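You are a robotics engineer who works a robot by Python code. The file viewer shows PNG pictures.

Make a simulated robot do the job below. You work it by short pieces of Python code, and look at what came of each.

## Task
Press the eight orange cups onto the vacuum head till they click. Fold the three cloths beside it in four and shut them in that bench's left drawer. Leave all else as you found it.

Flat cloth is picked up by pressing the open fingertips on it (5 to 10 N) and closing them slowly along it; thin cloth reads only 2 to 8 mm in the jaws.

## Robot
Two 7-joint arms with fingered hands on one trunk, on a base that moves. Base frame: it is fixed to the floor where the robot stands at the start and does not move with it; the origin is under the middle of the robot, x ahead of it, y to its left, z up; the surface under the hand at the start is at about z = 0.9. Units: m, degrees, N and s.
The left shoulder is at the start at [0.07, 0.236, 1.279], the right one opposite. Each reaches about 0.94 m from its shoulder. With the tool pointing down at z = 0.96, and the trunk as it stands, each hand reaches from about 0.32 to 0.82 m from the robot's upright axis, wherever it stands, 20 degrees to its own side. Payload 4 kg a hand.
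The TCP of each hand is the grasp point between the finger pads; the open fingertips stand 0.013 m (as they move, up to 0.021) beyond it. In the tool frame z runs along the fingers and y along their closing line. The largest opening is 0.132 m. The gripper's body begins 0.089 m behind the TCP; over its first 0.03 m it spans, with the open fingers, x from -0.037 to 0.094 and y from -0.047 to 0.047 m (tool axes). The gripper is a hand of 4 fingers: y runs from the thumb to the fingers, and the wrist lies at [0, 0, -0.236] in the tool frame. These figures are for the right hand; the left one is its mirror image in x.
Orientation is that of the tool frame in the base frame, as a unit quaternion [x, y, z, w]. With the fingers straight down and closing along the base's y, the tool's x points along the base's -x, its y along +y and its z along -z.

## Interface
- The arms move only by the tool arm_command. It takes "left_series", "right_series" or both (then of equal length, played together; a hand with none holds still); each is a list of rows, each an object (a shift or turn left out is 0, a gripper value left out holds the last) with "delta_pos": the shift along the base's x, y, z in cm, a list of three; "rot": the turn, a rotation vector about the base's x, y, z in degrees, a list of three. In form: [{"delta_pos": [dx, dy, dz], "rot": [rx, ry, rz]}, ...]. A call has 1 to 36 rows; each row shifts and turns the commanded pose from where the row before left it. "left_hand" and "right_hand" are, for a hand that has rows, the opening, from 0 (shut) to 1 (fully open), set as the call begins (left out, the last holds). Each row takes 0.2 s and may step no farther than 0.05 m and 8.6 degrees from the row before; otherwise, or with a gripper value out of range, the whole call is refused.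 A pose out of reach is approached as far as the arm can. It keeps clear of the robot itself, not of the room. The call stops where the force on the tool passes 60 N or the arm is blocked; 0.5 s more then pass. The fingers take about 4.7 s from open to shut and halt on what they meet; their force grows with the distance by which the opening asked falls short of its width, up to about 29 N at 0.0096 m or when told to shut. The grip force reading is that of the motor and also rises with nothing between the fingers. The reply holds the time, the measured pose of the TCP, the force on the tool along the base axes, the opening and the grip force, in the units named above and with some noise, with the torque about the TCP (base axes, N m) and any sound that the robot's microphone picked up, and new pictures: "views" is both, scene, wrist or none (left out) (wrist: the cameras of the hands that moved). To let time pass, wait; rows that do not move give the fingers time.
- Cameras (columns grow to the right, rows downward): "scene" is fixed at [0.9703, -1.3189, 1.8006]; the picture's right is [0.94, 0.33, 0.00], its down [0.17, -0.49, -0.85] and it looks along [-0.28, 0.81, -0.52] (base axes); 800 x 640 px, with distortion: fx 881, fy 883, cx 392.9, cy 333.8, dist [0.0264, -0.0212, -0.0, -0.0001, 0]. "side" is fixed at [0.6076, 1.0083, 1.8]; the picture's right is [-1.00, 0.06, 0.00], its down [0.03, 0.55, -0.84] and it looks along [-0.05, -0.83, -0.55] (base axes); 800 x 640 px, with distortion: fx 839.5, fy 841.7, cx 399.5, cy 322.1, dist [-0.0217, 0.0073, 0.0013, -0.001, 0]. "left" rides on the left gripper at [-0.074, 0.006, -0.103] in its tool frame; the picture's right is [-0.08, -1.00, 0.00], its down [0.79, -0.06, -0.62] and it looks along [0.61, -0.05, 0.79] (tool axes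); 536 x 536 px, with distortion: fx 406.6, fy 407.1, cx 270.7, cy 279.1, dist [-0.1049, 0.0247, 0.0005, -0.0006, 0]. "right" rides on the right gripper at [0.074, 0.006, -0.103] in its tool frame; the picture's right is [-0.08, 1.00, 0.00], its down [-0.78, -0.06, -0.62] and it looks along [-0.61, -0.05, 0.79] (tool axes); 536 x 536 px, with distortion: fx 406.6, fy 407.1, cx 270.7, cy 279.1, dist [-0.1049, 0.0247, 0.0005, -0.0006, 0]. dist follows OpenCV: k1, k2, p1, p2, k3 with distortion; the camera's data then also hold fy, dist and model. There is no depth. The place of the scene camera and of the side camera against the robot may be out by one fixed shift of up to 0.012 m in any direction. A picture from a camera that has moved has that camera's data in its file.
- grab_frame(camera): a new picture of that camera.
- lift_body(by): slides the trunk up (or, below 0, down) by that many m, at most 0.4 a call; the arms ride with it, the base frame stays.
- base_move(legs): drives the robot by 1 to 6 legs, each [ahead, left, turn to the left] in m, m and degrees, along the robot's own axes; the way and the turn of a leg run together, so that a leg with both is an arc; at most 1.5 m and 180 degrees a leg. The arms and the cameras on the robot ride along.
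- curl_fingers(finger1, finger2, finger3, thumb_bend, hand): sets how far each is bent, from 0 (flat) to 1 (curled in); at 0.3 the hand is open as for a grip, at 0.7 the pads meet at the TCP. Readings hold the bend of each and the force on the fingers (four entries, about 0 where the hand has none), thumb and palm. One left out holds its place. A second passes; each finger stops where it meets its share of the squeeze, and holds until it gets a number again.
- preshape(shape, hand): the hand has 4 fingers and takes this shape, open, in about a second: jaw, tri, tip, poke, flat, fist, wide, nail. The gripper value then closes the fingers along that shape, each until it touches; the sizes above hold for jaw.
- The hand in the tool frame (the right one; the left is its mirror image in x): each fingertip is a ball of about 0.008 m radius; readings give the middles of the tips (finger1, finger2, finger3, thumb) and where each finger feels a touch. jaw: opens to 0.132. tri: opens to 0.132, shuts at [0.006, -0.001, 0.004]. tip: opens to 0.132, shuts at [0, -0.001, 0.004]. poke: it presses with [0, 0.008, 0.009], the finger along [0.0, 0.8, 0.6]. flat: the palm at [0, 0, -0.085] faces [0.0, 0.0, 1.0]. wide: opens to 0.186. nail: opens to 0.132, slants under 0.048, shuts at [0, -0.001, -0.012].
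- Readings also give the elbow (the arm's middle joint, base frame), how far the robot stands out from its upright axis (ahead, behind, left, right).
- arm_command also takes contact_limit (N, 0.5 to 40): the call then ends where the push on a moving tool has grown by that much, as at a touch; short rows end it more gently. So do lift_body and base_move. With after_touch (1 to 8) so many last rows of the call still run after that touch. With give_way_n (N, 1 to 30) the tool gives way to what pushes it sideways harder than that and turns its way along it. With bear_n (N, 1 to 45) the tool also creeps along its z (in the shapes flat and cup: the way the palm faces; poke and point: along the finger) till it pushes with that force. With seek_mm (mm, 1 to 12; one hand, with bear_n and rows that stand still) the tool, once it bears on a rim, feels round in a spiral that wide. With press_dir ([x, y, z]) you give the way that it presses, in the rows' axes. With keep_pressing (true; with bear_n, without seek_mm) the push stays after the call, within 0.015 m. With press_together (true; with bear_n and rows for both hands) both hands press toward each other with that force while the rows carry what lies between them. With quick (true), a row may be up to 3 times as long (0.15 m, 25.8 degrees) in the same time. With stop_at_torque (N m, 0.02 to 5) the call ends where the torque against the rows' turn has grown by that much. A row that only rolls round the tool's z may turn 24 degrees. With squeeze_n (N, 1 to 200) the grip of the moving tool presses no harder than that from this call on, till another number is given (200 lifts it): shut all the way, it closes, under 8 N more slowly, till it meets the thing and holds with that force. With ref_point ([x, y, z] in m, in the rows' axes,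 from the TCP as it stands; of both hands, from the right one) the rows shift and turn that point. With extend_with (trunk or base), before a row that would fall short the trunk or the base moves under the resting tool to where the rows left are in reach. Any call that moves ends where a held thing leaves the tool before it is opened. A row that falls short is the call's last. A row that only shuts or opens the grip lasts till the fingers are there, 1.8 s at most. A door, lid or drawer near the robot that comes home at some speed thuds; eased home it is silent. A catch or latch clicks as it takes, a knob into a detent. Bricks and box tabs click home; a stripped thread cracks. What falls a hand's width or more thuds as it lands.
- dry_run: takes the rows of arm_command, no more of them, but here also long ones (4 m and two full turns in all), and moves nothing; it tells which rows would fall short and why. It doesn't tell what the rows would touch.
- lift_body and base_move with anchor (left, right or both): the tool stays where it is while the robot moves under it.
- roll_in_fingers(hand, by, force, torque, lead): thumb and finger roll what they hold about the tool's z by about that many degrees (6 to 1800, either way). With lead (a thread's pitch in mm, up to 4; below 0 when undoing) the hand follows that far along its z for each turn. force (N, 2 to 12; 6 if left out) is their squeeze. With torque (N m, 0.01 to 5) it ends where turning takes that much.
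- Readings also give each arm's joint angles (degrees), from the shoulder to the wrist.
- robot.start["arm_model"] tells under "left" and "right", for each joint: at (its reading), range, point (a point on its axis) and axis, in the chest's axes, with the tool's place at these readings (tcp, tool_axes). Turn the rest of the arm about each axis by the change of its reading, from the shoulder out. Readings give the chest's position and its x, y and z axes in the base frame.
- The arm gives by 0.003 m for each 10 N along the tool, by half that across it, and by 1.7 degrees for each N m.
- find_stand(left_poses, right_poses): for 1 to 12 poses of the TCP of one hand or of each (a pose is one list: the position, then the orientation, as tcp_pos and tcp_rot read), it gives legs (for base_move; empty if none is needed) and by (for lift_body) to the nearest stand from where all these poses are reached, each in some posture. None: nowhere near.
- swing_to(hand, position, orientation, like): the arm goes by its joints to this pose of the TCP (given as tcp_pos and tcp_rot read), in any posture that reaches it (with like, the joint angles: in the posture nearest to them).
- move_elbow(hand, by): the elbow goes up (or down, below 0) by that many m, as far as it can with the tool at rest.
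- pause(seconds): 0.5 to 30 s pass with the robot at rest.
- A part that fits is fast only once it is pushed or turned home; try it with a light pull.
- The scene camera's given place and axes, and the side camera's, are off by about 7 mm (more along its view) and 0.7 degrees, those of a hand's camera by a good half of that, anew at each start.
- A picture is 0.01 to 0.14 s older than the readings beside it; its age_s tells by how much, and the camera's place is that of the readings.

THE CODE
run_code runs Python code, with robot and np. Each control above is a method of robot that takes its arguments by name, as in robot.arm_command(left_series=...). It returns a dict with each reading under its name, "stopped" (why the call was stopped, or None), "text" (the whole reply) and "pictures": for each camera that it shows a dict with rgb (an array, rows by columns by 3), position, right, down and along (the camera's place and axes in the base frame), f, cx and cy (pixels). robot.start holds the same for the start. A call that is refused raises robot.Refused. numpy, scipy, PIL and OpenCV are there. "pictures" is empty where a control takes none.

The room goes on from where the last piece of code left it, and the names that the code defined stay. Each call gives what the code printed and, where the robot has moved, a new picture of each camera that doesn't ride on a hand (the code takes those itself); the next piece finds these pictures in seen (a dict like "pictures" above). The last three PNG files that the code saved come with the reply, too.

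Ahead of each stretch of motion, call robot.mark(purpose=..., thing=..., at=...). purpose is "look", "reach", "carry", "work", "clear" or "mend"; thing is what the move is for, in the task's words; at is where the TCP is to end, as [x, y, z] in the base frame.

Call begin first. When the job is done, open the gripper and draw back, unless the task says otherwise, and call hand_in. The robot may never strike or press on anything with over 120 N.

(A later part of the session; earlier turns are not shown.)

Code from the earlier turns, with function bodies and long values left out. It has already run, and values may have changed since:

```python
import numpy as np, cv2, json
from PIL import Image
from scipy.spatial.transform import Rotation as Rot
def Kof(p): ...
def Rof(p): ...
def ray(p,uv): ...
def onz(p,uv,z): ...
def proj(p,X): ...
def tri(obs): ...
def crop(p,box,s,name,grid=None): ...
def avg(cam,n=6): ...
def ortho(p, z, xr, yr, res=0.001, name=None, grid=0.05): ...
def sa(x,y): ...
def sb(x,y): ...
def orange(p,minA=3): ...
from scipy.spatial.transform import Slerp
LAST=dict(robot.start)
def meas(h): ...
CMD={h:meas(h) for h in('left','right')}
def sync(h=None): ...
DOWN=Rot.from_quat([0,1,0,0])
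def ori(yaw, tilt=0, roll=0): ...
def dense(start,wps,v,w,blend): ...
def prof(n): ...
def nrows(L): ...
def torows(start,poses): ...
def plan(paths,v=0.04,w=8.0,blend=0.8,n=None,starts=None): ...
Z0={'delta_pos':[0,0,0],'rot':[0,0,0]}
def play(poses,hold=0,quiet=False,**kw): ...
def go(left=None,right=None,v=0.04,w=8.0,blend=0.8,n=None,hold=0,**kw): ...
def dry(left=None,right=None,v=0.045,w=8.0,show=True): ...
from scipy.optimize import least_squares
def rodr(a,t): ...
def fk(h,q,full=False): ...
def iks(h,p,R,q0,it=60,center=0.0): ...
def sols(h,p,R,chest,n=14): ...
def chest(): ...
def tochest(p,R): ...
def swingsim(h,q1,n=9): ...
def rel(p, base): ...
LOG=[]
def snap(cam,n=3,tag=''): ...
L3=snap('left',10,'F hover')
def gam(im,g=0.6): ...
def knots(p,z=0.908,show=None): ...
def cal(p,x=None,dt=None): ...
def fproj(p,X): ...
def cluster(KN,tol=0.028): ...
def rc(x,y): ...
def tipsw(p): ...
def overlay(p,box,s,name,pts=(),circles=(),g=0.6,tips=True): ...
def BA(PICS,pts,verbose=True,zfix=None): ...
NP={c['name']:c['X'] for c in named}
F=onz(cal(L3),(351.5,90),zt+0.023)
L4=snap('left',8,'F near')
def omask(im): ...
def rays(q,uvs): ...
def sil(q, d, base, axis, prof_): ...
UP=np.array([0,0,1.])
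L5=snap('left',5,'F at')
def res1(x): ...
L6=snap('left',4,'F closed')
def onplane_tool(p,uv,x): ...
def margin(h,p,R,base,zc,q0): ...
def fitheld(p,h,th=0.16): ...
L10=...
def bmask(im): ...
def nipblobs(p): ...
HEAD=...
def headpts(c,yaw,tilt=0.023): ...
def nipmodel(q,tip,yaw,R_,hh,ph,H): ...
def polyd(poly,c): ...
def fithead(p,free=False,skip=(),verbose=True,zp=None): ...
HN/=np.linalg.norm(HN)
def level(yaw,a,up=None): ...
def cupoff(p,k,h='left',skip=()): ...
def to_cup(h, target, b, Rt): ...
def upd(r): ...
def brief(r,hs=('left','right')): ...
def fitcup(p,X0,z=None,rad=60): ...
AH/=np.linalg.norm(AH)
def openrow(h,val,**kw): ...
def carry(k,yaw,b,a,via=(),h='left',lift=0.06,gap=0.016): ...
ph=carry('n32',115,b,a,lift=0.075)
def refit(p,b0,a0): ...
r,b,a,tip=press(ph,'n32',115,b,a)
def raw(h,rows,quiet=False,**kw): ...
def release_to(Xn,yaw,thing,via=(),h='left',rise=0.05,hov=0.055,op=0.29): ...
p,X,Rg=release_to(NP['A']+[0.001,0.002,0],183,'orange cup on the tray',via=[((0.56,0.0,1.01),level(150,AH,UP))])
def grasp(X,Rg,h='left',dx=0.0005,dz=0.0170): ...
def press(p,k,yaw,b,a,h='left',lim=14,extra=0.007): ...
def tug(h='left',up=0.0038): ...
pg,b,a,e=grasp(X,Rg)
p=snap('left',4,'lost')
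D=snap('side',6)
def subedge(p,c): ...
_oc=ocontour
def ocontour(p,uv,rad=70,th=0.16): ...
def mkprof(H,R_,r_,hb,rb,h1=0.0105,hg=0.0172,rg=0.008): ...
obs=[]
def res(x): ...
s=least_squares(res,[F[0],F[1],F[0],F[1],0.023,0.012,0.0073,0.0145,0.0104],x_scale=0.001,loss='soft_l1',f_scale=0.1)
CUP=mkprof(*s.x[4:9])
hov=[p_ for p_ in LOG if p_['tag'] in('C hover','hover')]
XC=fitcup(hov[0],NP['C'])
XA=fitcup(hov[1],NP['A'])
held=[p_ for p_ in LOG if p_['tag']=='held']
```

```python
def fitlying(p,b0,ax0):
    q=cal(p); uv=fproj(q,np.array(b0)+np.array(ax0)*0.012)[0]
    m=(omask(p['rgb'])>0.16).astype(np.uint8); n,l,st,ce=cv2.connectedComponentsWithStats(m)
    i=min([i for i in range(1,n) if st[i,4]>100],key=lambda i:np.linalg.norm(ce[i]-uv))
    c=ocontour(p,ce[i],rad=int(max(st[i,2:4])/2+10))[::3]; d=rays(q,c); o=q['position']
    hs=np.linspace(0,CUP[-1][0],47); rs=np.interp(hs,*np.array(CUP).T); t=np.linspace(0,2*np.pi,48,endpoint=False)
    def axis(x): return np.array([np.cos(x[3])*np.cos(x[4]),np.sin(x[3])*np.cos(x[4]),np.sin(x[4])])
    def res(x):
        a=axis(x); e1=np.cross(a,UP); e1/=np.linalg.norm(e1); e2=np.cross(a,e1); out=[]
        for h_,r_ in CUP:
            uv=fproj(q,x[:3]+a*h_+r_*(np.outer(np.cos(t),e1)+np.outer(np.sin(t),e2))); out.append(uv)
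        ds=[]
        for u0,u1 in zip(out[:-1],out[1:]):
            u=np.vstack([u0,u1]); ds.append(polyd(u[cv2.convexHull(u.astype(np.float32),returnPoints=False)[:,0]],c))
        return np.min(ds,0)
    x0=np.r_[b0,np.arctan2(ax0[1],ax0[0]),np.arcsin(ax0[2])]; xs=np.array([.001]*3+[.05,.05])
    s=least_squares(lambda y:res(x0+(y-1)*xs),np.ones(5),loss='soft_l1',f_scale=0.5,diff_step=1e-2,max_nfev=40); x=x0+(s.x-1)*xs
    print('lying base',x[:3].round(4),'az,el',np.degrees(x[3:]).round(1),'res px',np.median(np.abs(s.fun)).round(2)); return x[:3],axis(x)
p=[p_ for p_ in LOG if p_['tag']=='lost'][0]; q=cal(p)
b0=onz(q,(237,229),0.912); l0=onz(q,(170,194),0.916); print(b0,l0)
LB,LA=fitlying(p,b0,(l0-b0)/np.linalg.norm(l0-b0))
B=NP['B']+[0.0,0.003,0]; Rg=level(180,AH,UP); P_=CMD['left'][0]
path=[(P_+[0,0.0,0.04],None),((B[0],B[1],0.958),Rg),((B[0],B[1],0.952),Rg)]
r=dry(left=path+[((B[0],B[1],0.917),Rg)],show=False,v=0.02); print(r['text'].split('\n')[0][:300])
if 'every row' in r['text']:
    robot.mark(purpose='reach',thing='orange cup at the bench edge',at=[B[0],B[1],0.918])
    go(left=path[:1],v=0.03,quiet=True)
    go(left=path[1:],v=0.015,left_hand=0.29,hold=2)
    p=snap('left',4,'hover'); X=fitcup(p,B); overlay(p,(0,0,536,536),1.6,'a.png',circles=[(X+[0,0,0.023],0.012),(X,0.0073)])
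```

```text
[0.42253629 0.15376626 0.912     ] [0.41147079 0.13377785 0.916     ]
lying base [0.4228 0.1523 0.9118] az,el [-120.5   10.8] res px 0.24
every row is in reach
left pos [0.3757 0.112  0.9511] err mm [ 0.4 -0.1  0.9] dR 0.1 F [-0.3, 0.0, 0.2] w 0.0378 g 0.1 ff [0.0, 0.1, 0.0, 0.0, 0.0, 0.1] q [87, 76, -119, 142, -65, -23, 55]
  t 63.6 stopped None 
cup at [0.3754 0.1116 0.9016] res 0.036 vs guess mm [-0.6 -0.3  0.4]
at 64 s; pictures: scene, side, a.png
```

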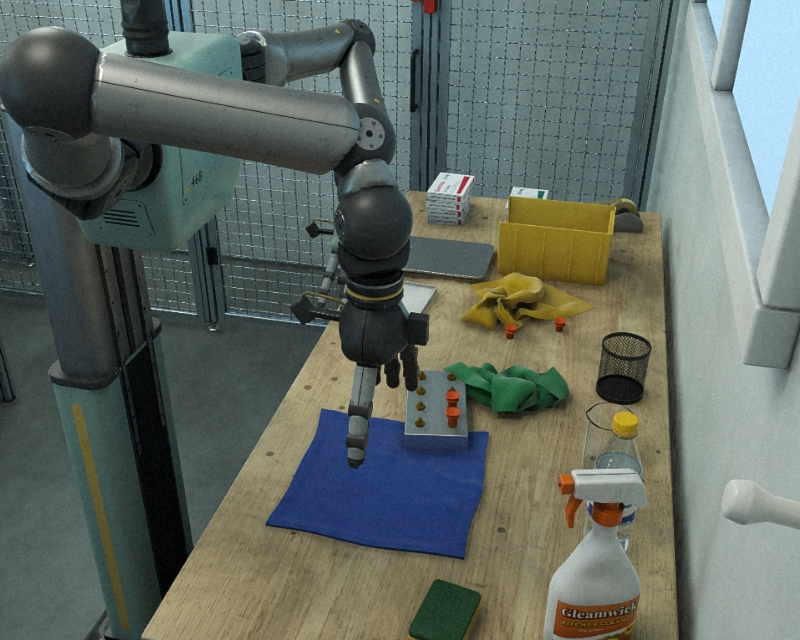

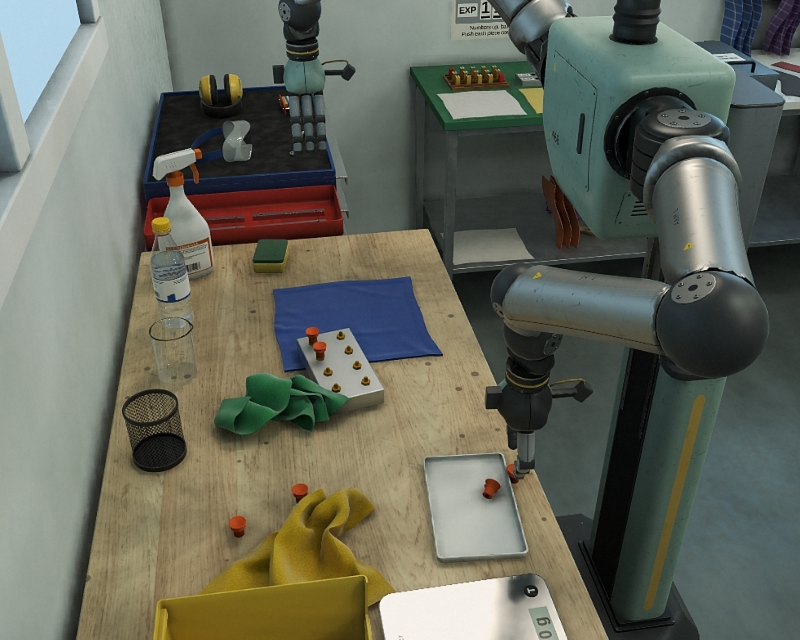

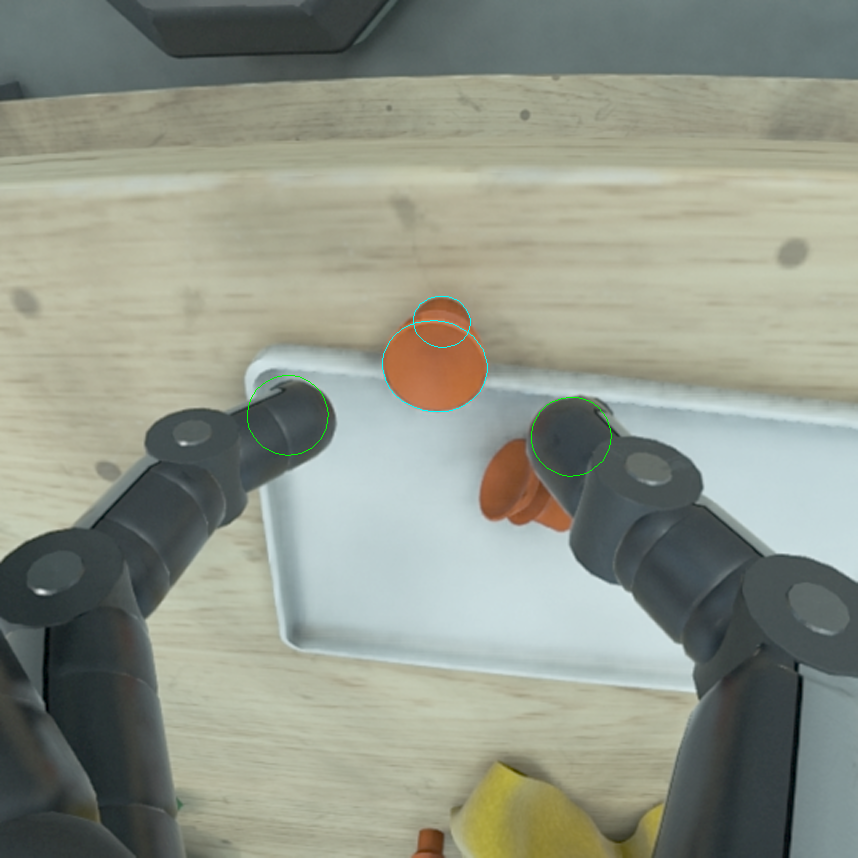

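```python
def grasp(X,Rg,h='left',dx=0.0008,dz=0.0158):
    t=X+[0,0,dz]-Rg.apply([dx,-0.0015,0])+(CMD[h][0]-meas(h)[0])
    t=t+Rg.apply([0,0,-0.004])*[1,1,0]
    go(**{h:[((t[0],t[1],t[2]+0.024),Rg),(t,Rg)]},v=0.014,quiet=True)
    p=snap(h,4,'at'); X2=fitcup(p,X+[0,0,0.023]); P_,R_=p['tcp']; o=R_.inv().apply(X2+[0,0,0.011]-P_); print('pinch level in tool',o.round(4),'F',LAST[h+'_ft_force'])
    c=R_.apply([o[0]-dx,o[1]+0.0015,0])*[1,1,0]
    assert np.linalg.norm(c)<0.005
    tgt=CMD[h][0]+(c if abs(o[0]-dx)>0.0005 else 0)
    r=go(**{h:[(tgt,None)]},n=1,hold=7,**{h+'_hand':0.0},squeeze_n=7)
    p=snap(h,4,'held'); b,a,e=fitheld(p,h); print('held',b.round(4),a.round(3),round(e,3)); return p,b,a,e
pg,b,a,e=grasp(X,Rg)
assert e<0.15 and 0.009<LAST['left_width']<0.018
r=dry(left=[(CMD['left'][0]+[0,0,0.035],None),((0.43,0.09,0.975),None),((0.55,0.02,1.01),level(150,a))],show=False,v=0.03); print(r['text'].split('\n')[0][:300])
overlay(pg,(120,100,420,400),2,'a.png')
```

```text
cup at [0.3757 0.1116 0.9013] res 0.037 vs guess mm [ 0.3 -0.  -0.4]
pinch level in tool [ 0.0012 -0.002   0.0054] F [-0.3, 0.0, 0.1]
left pos [0.3748 0.1101 0.918 ] err mm [0.2 0.2 0.5] dR 0.1 F [-0.4, 0.1, 0.0] w 0.0171 g 7.0 ff [0.0, 5.5, 0.0, 0.0, 5.4, 0.1] q [84, 74, -124, 138, -58, -27, 51]
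  t 67.7 stopped None 
held [ 0.0011 -0.0031  0.0154] [-0.009  0.11  -0.994] 0.027
every row is in reach
at 68 s; pictures: scene, side, a.png
```

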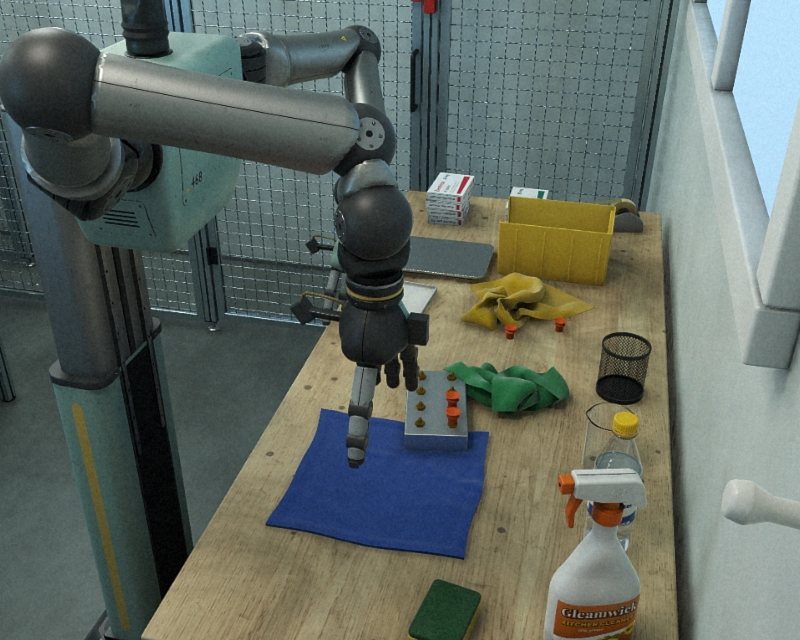

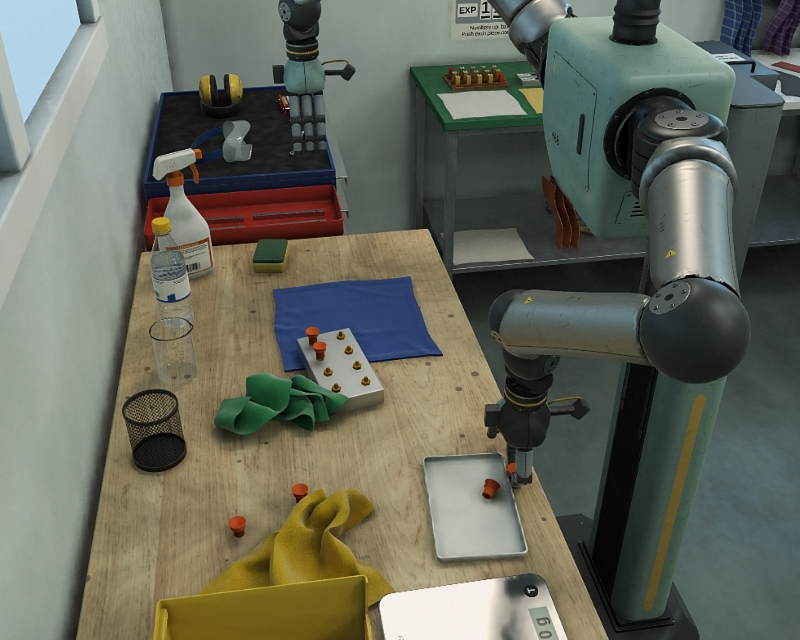

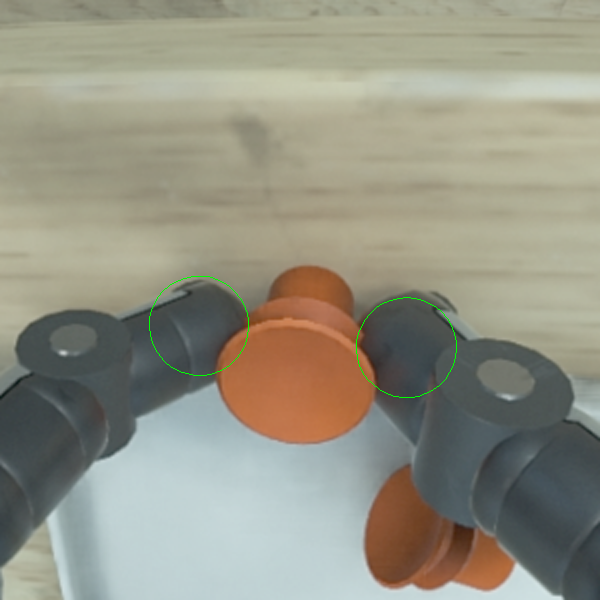

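```python
def refit_multi(p,b,a):
    best=None
    for dz in (0,-0.002,-0.004,-0.006):
        if b[2]+dz<0.0065: continue
        try: o=refit(p,b+[0,0,dz],a)
        except Exception as ex: continue
        if best is None or o[2]>best[2]: best=o
    return best
def press(p,k,yaw,b,a,h='left',lim=14,extra=0.007):
    x,use=fithead(p); b,a,nk,e=refit_multi(p,b,a); P_,R_=p['tcp']; tip=headpts(x[:3],x[3])[k]
    off=P_+R_.apply(b)-tip
    print('cup',b.round(4),a.round(3),nk,round(e,3),'bottom-tip mm',(off*1000).round(1))
    assert nk>250 and e<0.15 and np.abs(off[:2]).max()<0.012 and off[2]>0.005 and len(use)>0
    if len(use)>1: HEAD.update(c=x[:3],yaw=x[3])
    Rt=level(yaw,a); t=to_cup(h,tip+HN*0.003,b,Rt)
    robot.mark(purpose='work',thing='press the orange cup onto the vacuum head till it clicks',at=(t-[0,0,0.011]).round(3).tolist())
    go(**{h:[(t+HN*0.003,Rt),(t,Rt)]},v=0.01,quiet=True)
    n=int(round((0.011+extra)/0.002)); z0=meas(h)[0][2]
    r=raw(h,[{'delta_pos':list(-HN*0.2)}]*n,contact_limit=lim); print('dz',round(meas(h)[0][2]-z0,4))
    return r,b,a,tip
ph=carry('n22',115,b,a,lift=0.035,via=[((0.43,0.09,0.975),None),((0.55,0.02,1.01),level(150,a))],gap=0.02)
overlay(ph,(120,100,420,400),2,'a.png',tips=False)
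r,b,a,tip=press(ph,'n22',115,b,a)
p=snap('left',3,'pressed')
Image.fromarray(np.hstack([overlay(ph,(120,100,420,400),2,None,pts=[tip],tips=False),overlay(p,(120,100,420,400),2,None,tips=False)])).save('a.png')
```

```text
left pos [ 0.655  -0.1317  0.9818] err mm [0.5 0.  0.5] dR 0.3 F [-0.1, -0.1, -0.2] w 0.0171 g 2.7 ff [0.0, 2.8, 0.0, 0.0, 2.8, 0.0] q [94, 11, -113, 83, -67, 14, 3]
  t 72.0 stopped None 
head ['n11', 'n12', 'n21', 'n22'] [ 0.6383 -0.1599  0.9466  0.2903] res px 0.34
cup [ 0.002  -0.0026  0.0158] [-0.011  0.125 -0.992] 315 0.043 bottom-tip mm [-0.1 -3.1 20.1]
left pos [ 0.6559 -0.1292  0.9477] err mm [-0.1  0.2 -0.5] dR 0.1 F [-0.4, 0.6, 2.7] w 0.0156 g 6.1 ff [0.0, 2.4, 0.0, 0.0, 4.1, 0.0] q [92, 9, -116, 79, -64, 14, 1]
  t 75.1 stopped None 
dz -0.0169
at 75 s; pictures: scene, side, a.png
```

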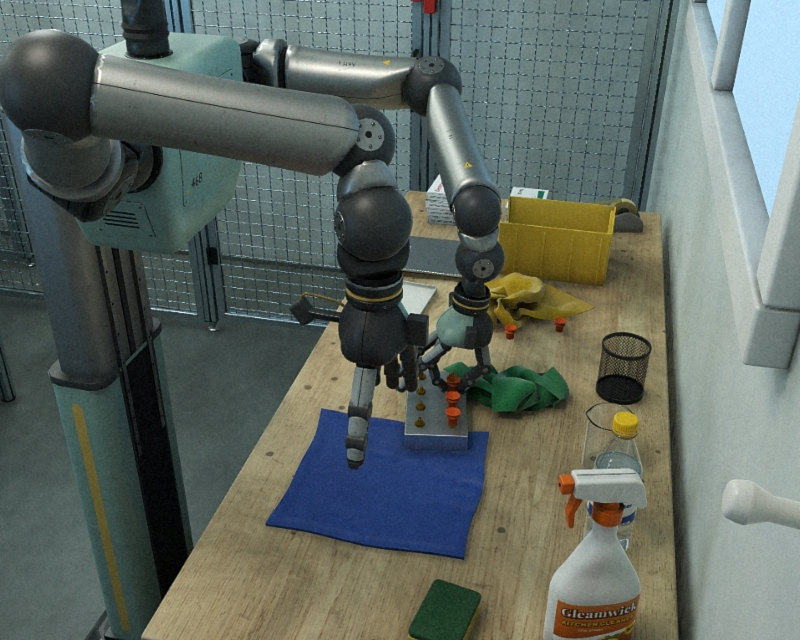

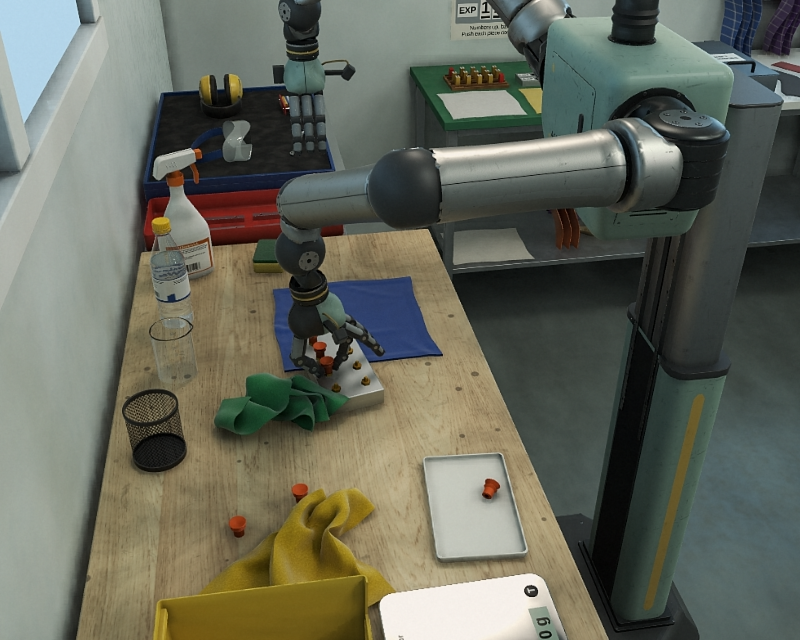

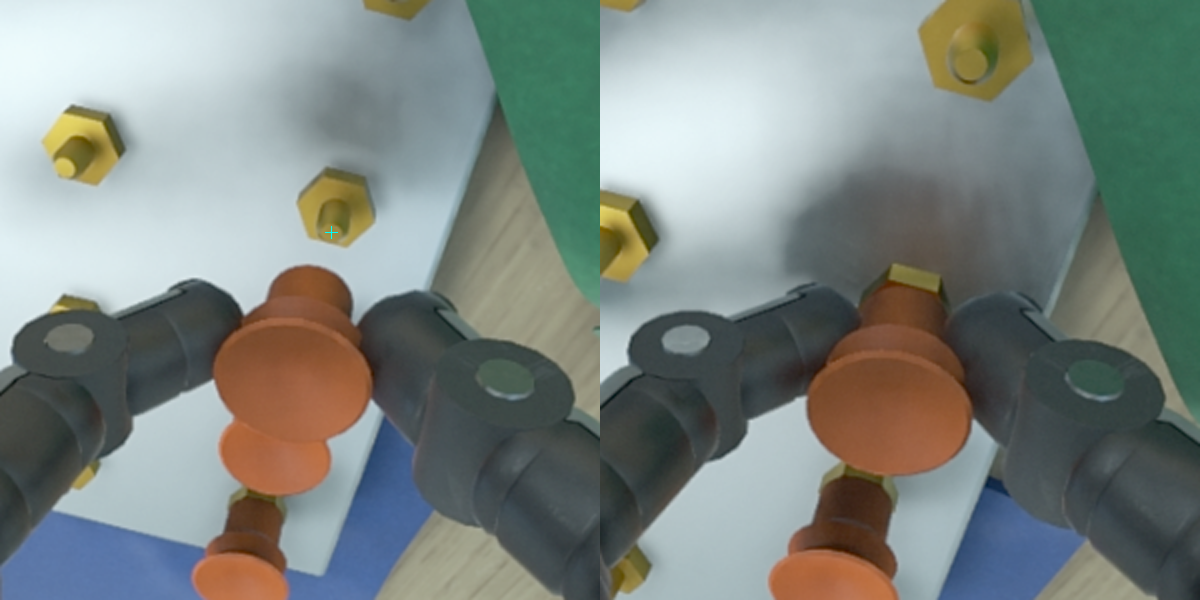

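```python
b2,a2,nk,e=refit_multi(p,np.array([0.002,-0.0026,0.0125]),a); print(b2,a2,nk,e,LAST['left_touch'])
b3,a3,e3=fitheld(p,'left'); print(b3,a3,e3)
```

```text
[ 0.00009243 -0.00162314  0.00763044] [ 0.04170407  0.10412704 -0.99368925] 332 0.039913178822945095 [None, [0.0003, 0.0071, 0.0026], None, [0.0012, -0.0117, 0.0093]]
[-0.0001412  -0.00154026  0.00740345] [ 0.04419022  0.10055652 -0.9939495 ] 0.04013421597655279
at 75 s; pictures: none, as the robot has not moved
```

```python
def thumbpress(top,h='left',lim=16,op=0.29):
    r=openrow(h,op)
    P_,R_=CMD[h]; th=np.array(LAST[h+'_fingertips'][3]); th[0]=0.0008
    t=top+HN*(0.008+0.004)-R_.apply(th)
    robot.mark(purpose='work',thing='press the orange cup onto the vacuum head till it clicks',at=(t-[0,0,0.008]).round(3).tolist())
    go(**{h:[((P_[0],P_[1],t[2]+0.006),None),(t+[0,0,0.006],None),(t,None)]},v=0.018,blend=0.35,quiet=True)
    z0=meas(h)[0][2]
    r=raw(h,[{'delta_pos':list(-HN*0.25)}]*7,contact_limit=lim); print('dz',round(meas(h)[0][2]-z0,4),LAST[h+'_touch']); return r
P_,R_=p['tcp']; top=P_+R_.apply(b2+a2*0.023); print(top,tip)
r=thumbpress(np.r_[tip[:2]+HN[:2]*0.016,top[2]])
p=snap('left',3,'pressed'); overlay(p,(150,100,450,400),3,'a.png',tips=False)
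```

```text
[ 0.65750737 -0.12942713  0.96289371] [ 0.65660452 -0.13041316  0.9457888 ]
left pos [ 0.6317 -0.1415  0.9785] err mm [0. 0. 0.] dR 0.0 F [-0.9, 0.5, 5.2] w 0.0354 g 0.2 ff [0.1, 0.0, 0.0, 0.0, 5.6, 0.1] q [94, 11, -112, 88, -67, 11, 8]
  t 80.3 stopped stopped in row 6 (left hand): the force on the tool changed by as much as was asked; the commanded pose now lies on the row's line, as far along as the tool got heard: snap | stopped in row 6 (left hand): the force on the tool changed by as much as was asked; the commanded pose now lies on the row's line, as far along as the tool got
dz -0.0033 [None, None, None, [0.0035, -0.0317, 0.0156]]
at 80 s; pictures: scene, side, a.png
```

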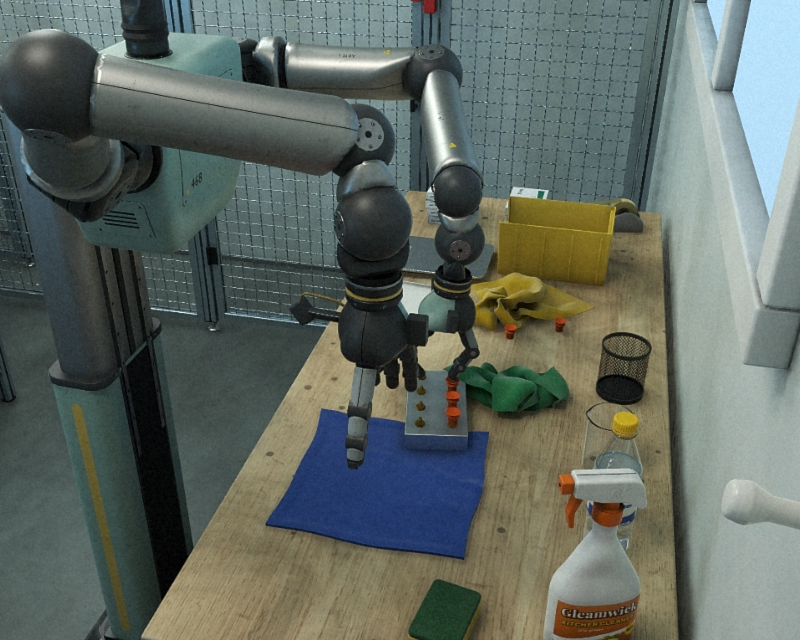

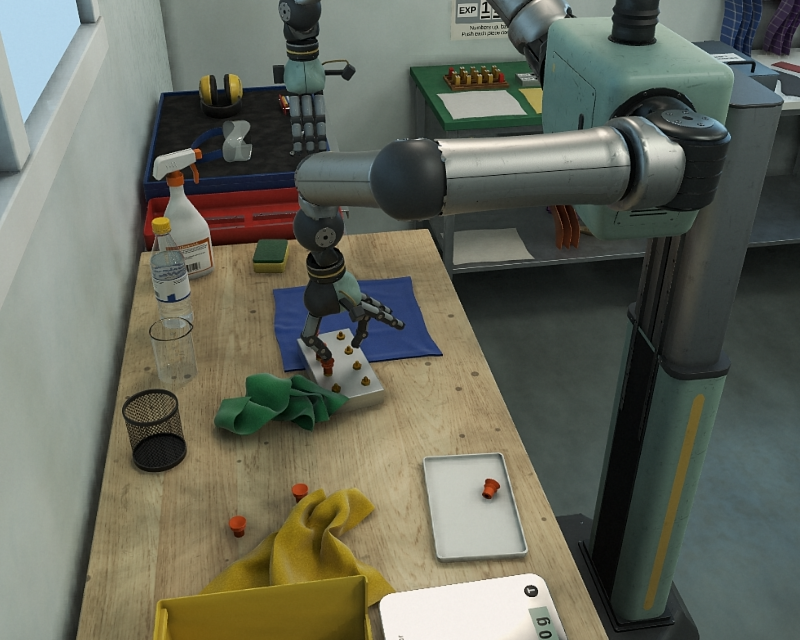

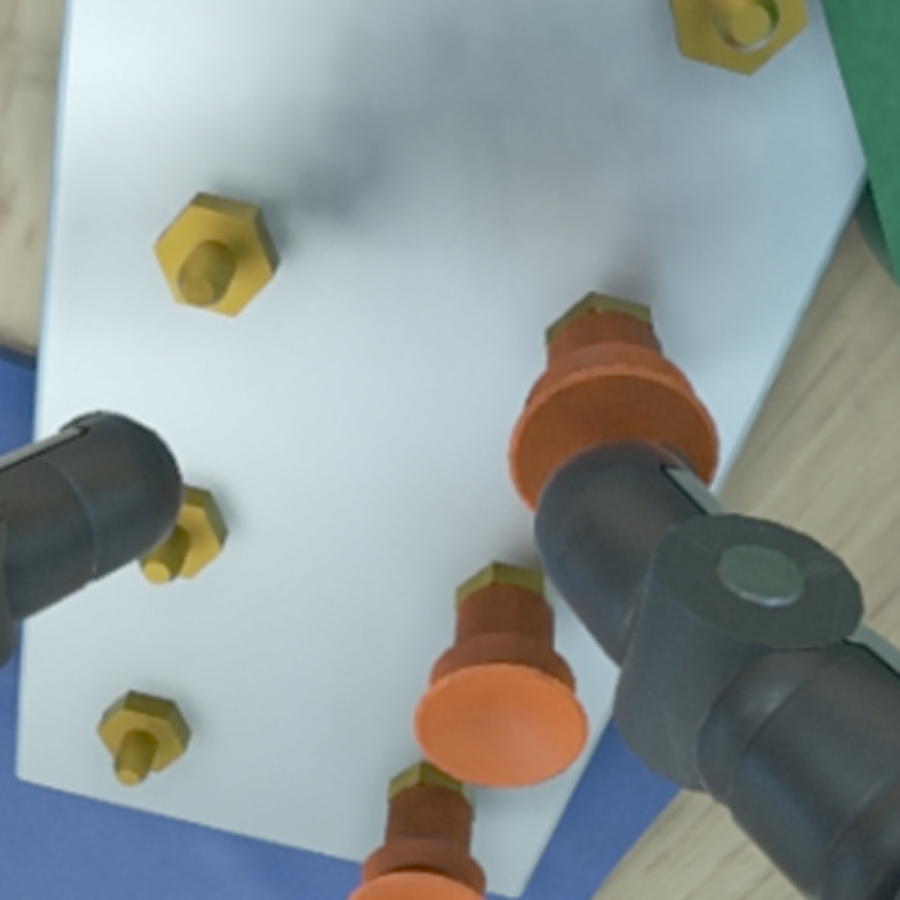

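```python
az=np.degrees(np.arctan2(LA[1],LA[0])); print(az)
def lean(yaw,tilt,roll):
    # pinch axis level but for 'roll' (finger side up), tool leaning by tilt about it
    return Rot.from_euler('z',yaw,degrees=True)*DOWN*Rot.from_euler('x',-roll,degrees=True)*Rot.from_euler('y',tilt,degrees=True)
print(lean(180,0,4.5).apply([0,1,0]), level(180,AH,UP).apply([0,1,0]))
G=LB+LA*0.008
P_=CMD['left'][0]
for yaw,tilt in[(az+180,-45),(az+180,-40),(az+360,30)]:
    Rg=lean(yaw,tilt,5); mid=Slerp([0,1],Rot.concatenate([CMD['left'][1],Rg]))([0.6])[0]
    path=[(P_+[0,0,0.03],None),((0.5,0.06,1.01),mid),(G+[0,0,0.06],Rg),(G,Rg)]
    r=dry(left=path,show=False); print(yaw,tilt,r['text'][:520])
    print(margin('left',G,Rg,LAST['robot x, y, heading'],1.38,[90,70,-120,130,-60,-15,-50]))
```

```text
-120.51076347108088
[-0.         -0.99691733  0.0784591 ] [-0.         -0.99681528  0.07974522]
59.48923652891912 -45 left hand would fall short: row 11, 12, 13, 14 (row 11: joint 3, 5 at its end (1 is at the shoulder); short by 0.005 m and 1.0 degrees; no clear posture reaches the last pose from here; it does with the base -0.071 m ahead and 0.071 to the left and the trunk moved by -0.15; it does with the tool turned by [-6.0, -9.0, -11.0] degrees about the base axes; with extend_with the robot looks for a place from which the rows are in reach)
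left fingertips at the last pose, as now bent (base frame): [[0.336, 0.203, 0.945], [
(-1, array([  89.55440049,    4.32820544, -147.        ,  127.60991635,  -84.        ,  -25.89516903,    5.60309053]))
59.48923652891912 -40 left hand would fall short: row 11, 12 (row 11: joint 3, 5 at its end (1 is at the shoulder); short by 0.018 m and 3.0 degrees; another posture of the arm reaches the last pose; with extend_with the robot looks for a place from which the rows are in reach)
left fingertips at the last pose, as now bent (base frame): [[0.337, 0.205, 0.945], [0.397, 0.162, 0.91], [0.317, 0.176, 0.915], [0.444, 0.134, 0.905]]
(-1, array([  88.78595902,    8.87101665, -147.        ,  129.3736946 ,  -84.        ,  -31.02085272,    3.7466184 ]))
239.48923652891912 30 left hand would fall short: row 13, 14, 15, 16, 17 (row 13: joint 4, 5 at its end (1 is at the shoulder); short by 0.016 m and 6.0 degrees; another posture of the arm reaches the last pose; with extend_with the robot looks for a place from which the rows are in reach)
left fingertips at the last pose, as now bent (base frame): [[0.494, 0.07, 0.919], [0.444, 0.133, 0.909], [0.512, 0.105, 0.942], [0.396, 0.161, 0.905]]
(np.float64(5.514164410641399), array([ 19.26749877,  68.15517354, -85.28445825, 138.48583559,  29.93378382, -92.24453539,  20.02984791]))
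at 80 s; pictures: scene, side
```

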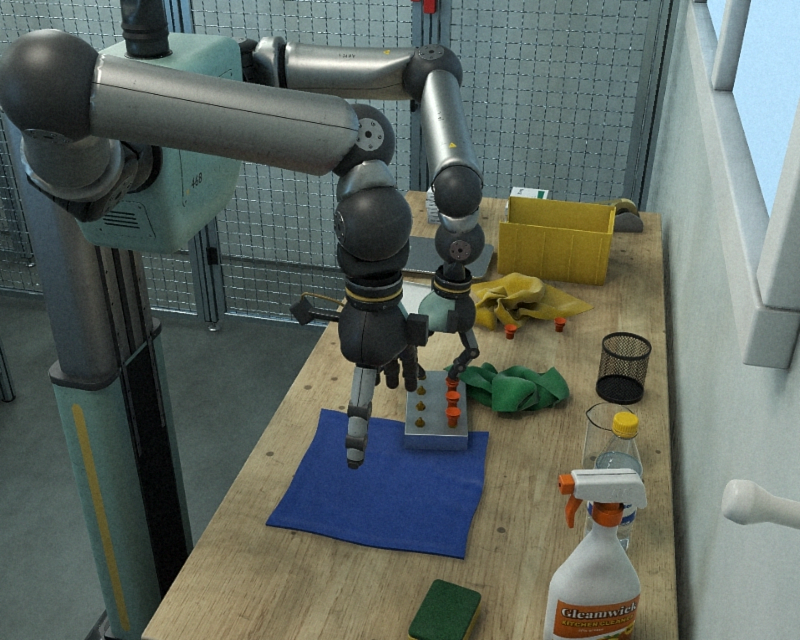

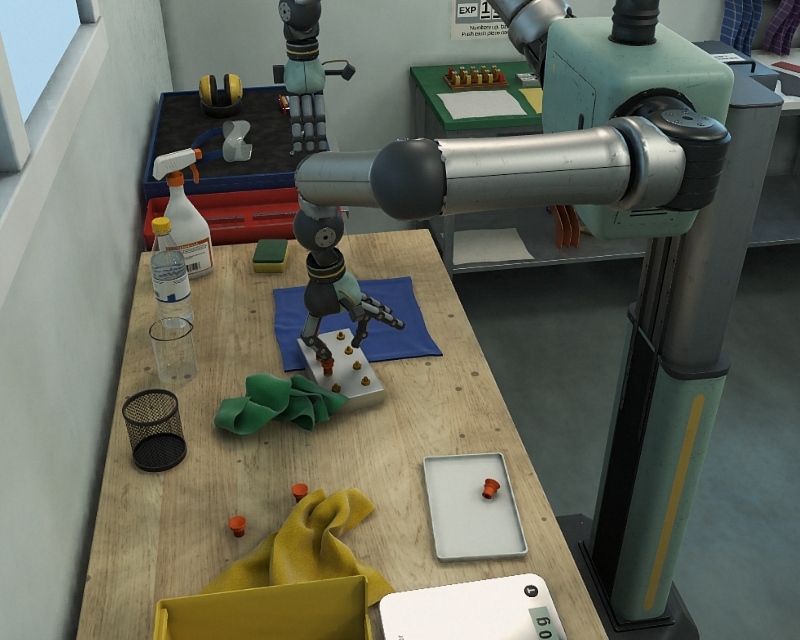

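```python
base=LAST['robot x, y, heading']
for tilt in(-25,-30,-35,-40):
    Rg=lean(az+180,tilt,5); mid=Slerp([0,1],Rot.concatenate([CMD['left'][1],Rg]))([0.6])[0]
    path=[(P_+[0,0,0.03],None),((0.52,0.08,0.99),mid),(G+[0,0,0.035],Rg),(G,Rg)]
    r=dry(left=path,show=False,v=0.02); print(tilt,r['text'].split('\n')[0][:260],margin('left',G,Rg,base,1.38,[90,70,-120,130,-60,-15,-50])[0])
for b_ in[(0.08,-0.2,4.3),(0.03,-0.2,4.3),(0.13,-0.28,4.3),(0.08,-0.28,4.3),(0.13,-0.1,4.3)]:
    Rg=lean(az+180,-45,5); mid=Slerp([0,1],Rot.concatenate([CMD['left'][1],Rg]))([0.6])[0]
    path=[(P_+[0,0,0.03],None),(rel((0.52,0.08,0.99),b_),mid),(rel(G+[0,0,0.04],b_),Rg),(rel(G,b_),Rg)]
    r=dry(left=path,show=False,v=0.02); print(b_,r['text'].split('\n')[0][:160])
N=headpts(HEAD['c'],HEAD['yaw'])
for yaw,tilt in[(125,34),(125,42),(150,42),(170,45),(197,50)]:
    Rt=lean(yaw,tilt,5); r=dry(left=[(P_+[0,0,0.03],None),(N['n41']+[0,0,0.05],Rt),(N['n41'],Rt)],show=False,v=0.02); print(yaw,tilt,r['text'].split('\n')[0][:200])
```

```text
-25 every row is in reach 0.0
-30 every row is in reach 1.1681672733901394
-35 left hand would fall short: row 22 (row 22: joint 3, 5 at its end (1 is at the shoulder); short by 0.01 m and 1.0 degrees; another posture of the arm reaches the last pose; with extend_with the robot looks for a place from which the rows are in reach) -1
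-40 left hand would fall short: row 21, 22 (row 21: joint 3, 5 at its end (1 is at the shoulder); short by 0.013 m and 3.0 degrees; another posture of the arm reaches the last pose; with extend_with the robot looks for a place from which the rows are in reach) -1
(0.08, -0.2, 4.3) left hand would fall short: row 21, 23 (row 21: joint 3, 5 at its end (1 is at the shoulder); short by 0.017 m and 5.0 degrees; no clear posture reaches the las
(0.03, -0.2, 4.3) left hand would fall short: row 21 (row 21: joint 3, 5 at its end (1 is at the shoulder); short by 0.018 m and 1.0 degrees; the last pose is in reach with the t
(0.13, -0.28, 4.3) left hand would fall short: row 23, 24, 25 (row 23: joint 3, 5 at its end (1 is at the shoulder); short by 0.011 m and 3.0 degrees; another posture of the arm r
(0.08, -0.28, 4.3) left hand would fall short: row 24, 25 (row 24: joint 3, 5 at its end (1 is at the shoulder); short by 0.011 m and 3.0 degrees; another posture of the arm reach
(0.13, -0.1, 4.3) left hand would fall short: row 19 (row 19: joint 2, 3, 5 at its end (1 is at the shoulder); short by 0.014 m and 0.0 degrees; the last pose is in reach with th
125 34 every row is in reach
125 42 every row is in reach
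150 42 every row is in reach
170 45 every row is in reach
197 50 left hand would fall short: row 15 (row 15: joint 2, 5 at its end (1 is at the shoulder); short by 0.007 m and 4.0 degrees; another posture of the arm reaches the last pose; with extend_with the robot
at 80 s; pictures: scene, side
```

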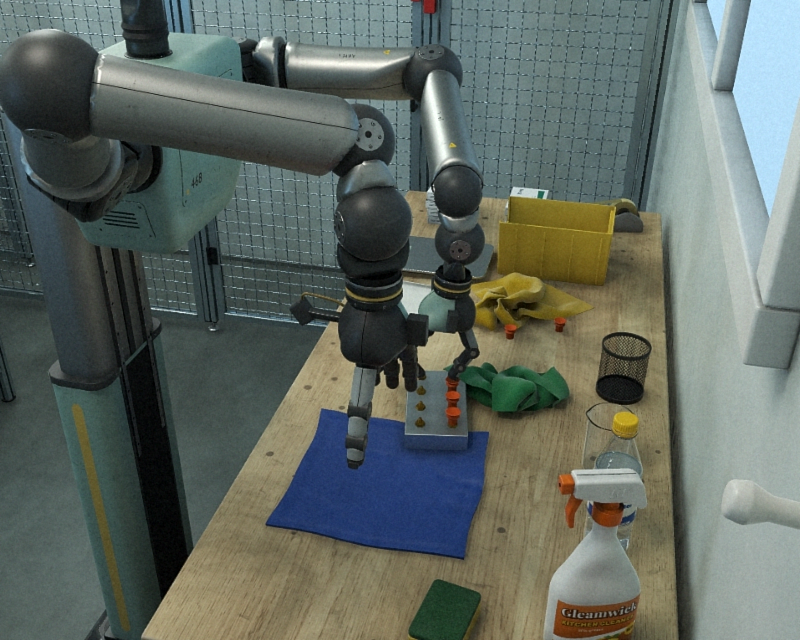

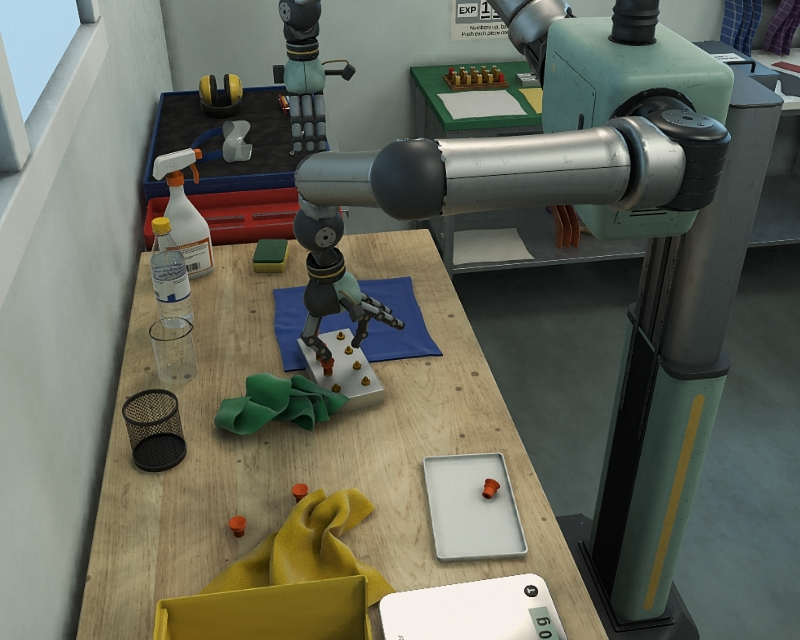

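```python
Rg=lean(az+180,-30,3); mid=Slerp([0,1],Rot.concatenate([CMD['left'][1],Rg]))([0.6])[0]
G=LB+LA*0.0075
path=[(P_+[0,0,0.03],None),((0.52,0.08,0.99),mid),(G+[0.004,0.006,0.04],Rg),(G+[0,0,0.032],Rg)]
Rt=lean(120,48,3)
r=dry(left=path+[(G,Rg)],show=False,v=0.02); print(r['text'].split('\n')[0][:200]); ok='every row' in r['text']
r=dry(left=path+[(G,Rg),(G+[0,0,0.03],Rg),((0.5,0.05,1.0),lean(80,5,3)),(N['n11']+[0,0,0.06],Rt),(N['n11'],Rt)],show=False); print(r['text'].split('\n')[0][:200])
if ok:
    robot.mark(purpose='mend',thing='orange cup lying in the tray',at=G.round(3).tolist())
    go(left=path,v=0.03,left_hand=0.25,hold=1)
    p=snap('left',4,'lying hover'); LB2,LA2=fitlying(p,LB,LA); overlay(p,(0,0,536,536),1.6,'a.png',pts=[LB2,LB2+LA2*0.023])
```

```text
every row is in reach
every row is in reach
left pos [0.419  0.1468 0.9428] err mm [ 0.1 -0.8  2.4] dR 0.7 F [1.2, 0.6, 0.6] w 0.0333 g 0.0 ff [0.0, 0.1, 0.0, 0.0, 0.0, 0.1] q [95, 19, -147, 140, -81, -37, 0]
  t 84.0 stopped None 
lying base [0.4242 0.1473 0.9117] az,el [-120.8   11.2] res px 0.18
at 84 s; pictures: scene, side, a.png
```

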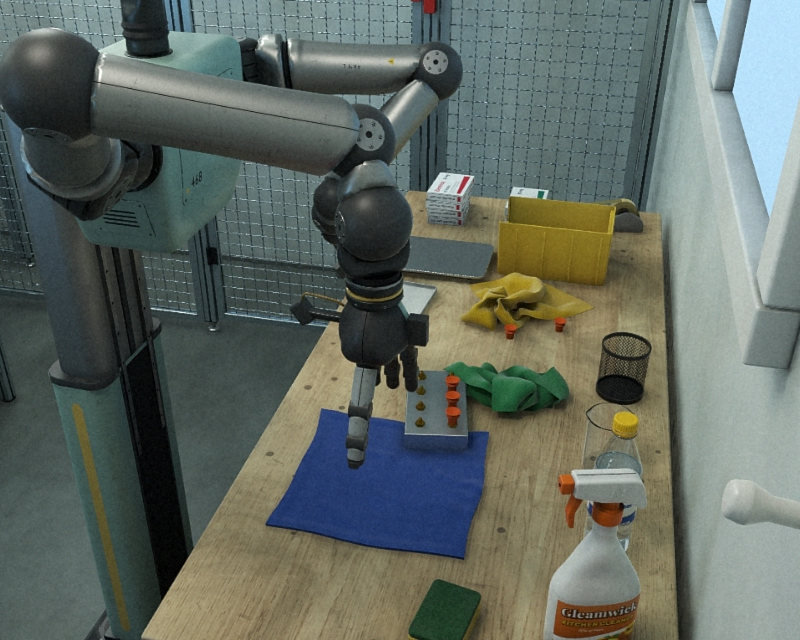

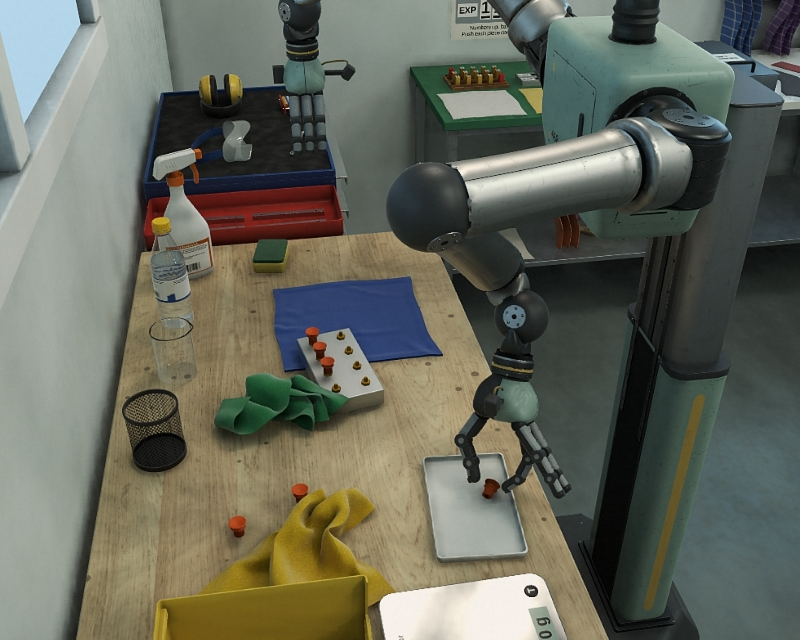

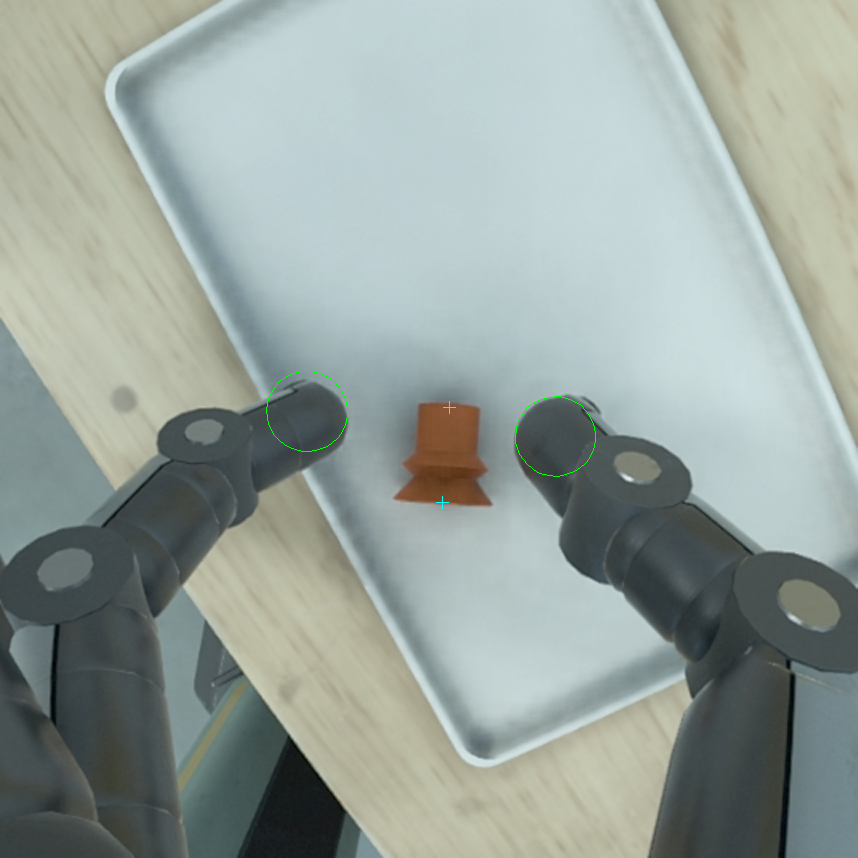

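```python
G=LB2+LA2*0.0075
t=G-Rg.apply([0.0005,-0.0012,0.0037])+(CMD['left'][0]-meas('left')[0])*[1,1,0.5]
go(left=[(t+[0,0,0.02],Rg),(t+[0,0,0.005],Rg)],v=0.01,left_hand=0.2,quiet=True)
r=raw('left',[{'delta_pos':[0,0,-0.12]}]*5,contact_limit=2.0)
p=snap('left',4,'lying at'); LB3,LA3=fitlying(p,LB2,LA2); P_,R_=p['tcp']
G=LB3+LA3*0.0075; print('axis point minus pinch centre, world mm',((G-P_-R_.apply([0.0005,-0.0012,0.0037]))*1000).round(1),LAST['left_touch'])
overlay(p,(150,150,400,400),3,'a.png',pts=[LB3,LB3+LA3*0.023])
```

```text
left pos [0.4187 0.1399 0.9217] err mm [0. 0. 0.] dR 0.0 F [-0.7, 0.2, 1.9] w 0.0267 g 0.1 ff [0.0, 0.0, 0.0, 0.1, 2.2, 0.0] q [91, 17, -147, 136, -81, -39, 0]
  t 86.4 stopped stopped in row 2 (left hand): the force on the tool changed by as much as was asked; the commanded pose now lies on the row's line, as far along as the tool got stopped in row 2 (left hand): the force on the tool changed by as much as was asked; the commanded pose now lies on the row's line, as far along as the tool got
lying base [0.4248 0.1477 0.9116] az,el [-121.     9.4] res px 0.32
axis point minus pinch centre, world mm [ 0.7  0.7 -5.4] [None, None, None, [0.0061, -0.0259, 0.0147]]
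at 86 s; pictures: scene, side, a.png
```

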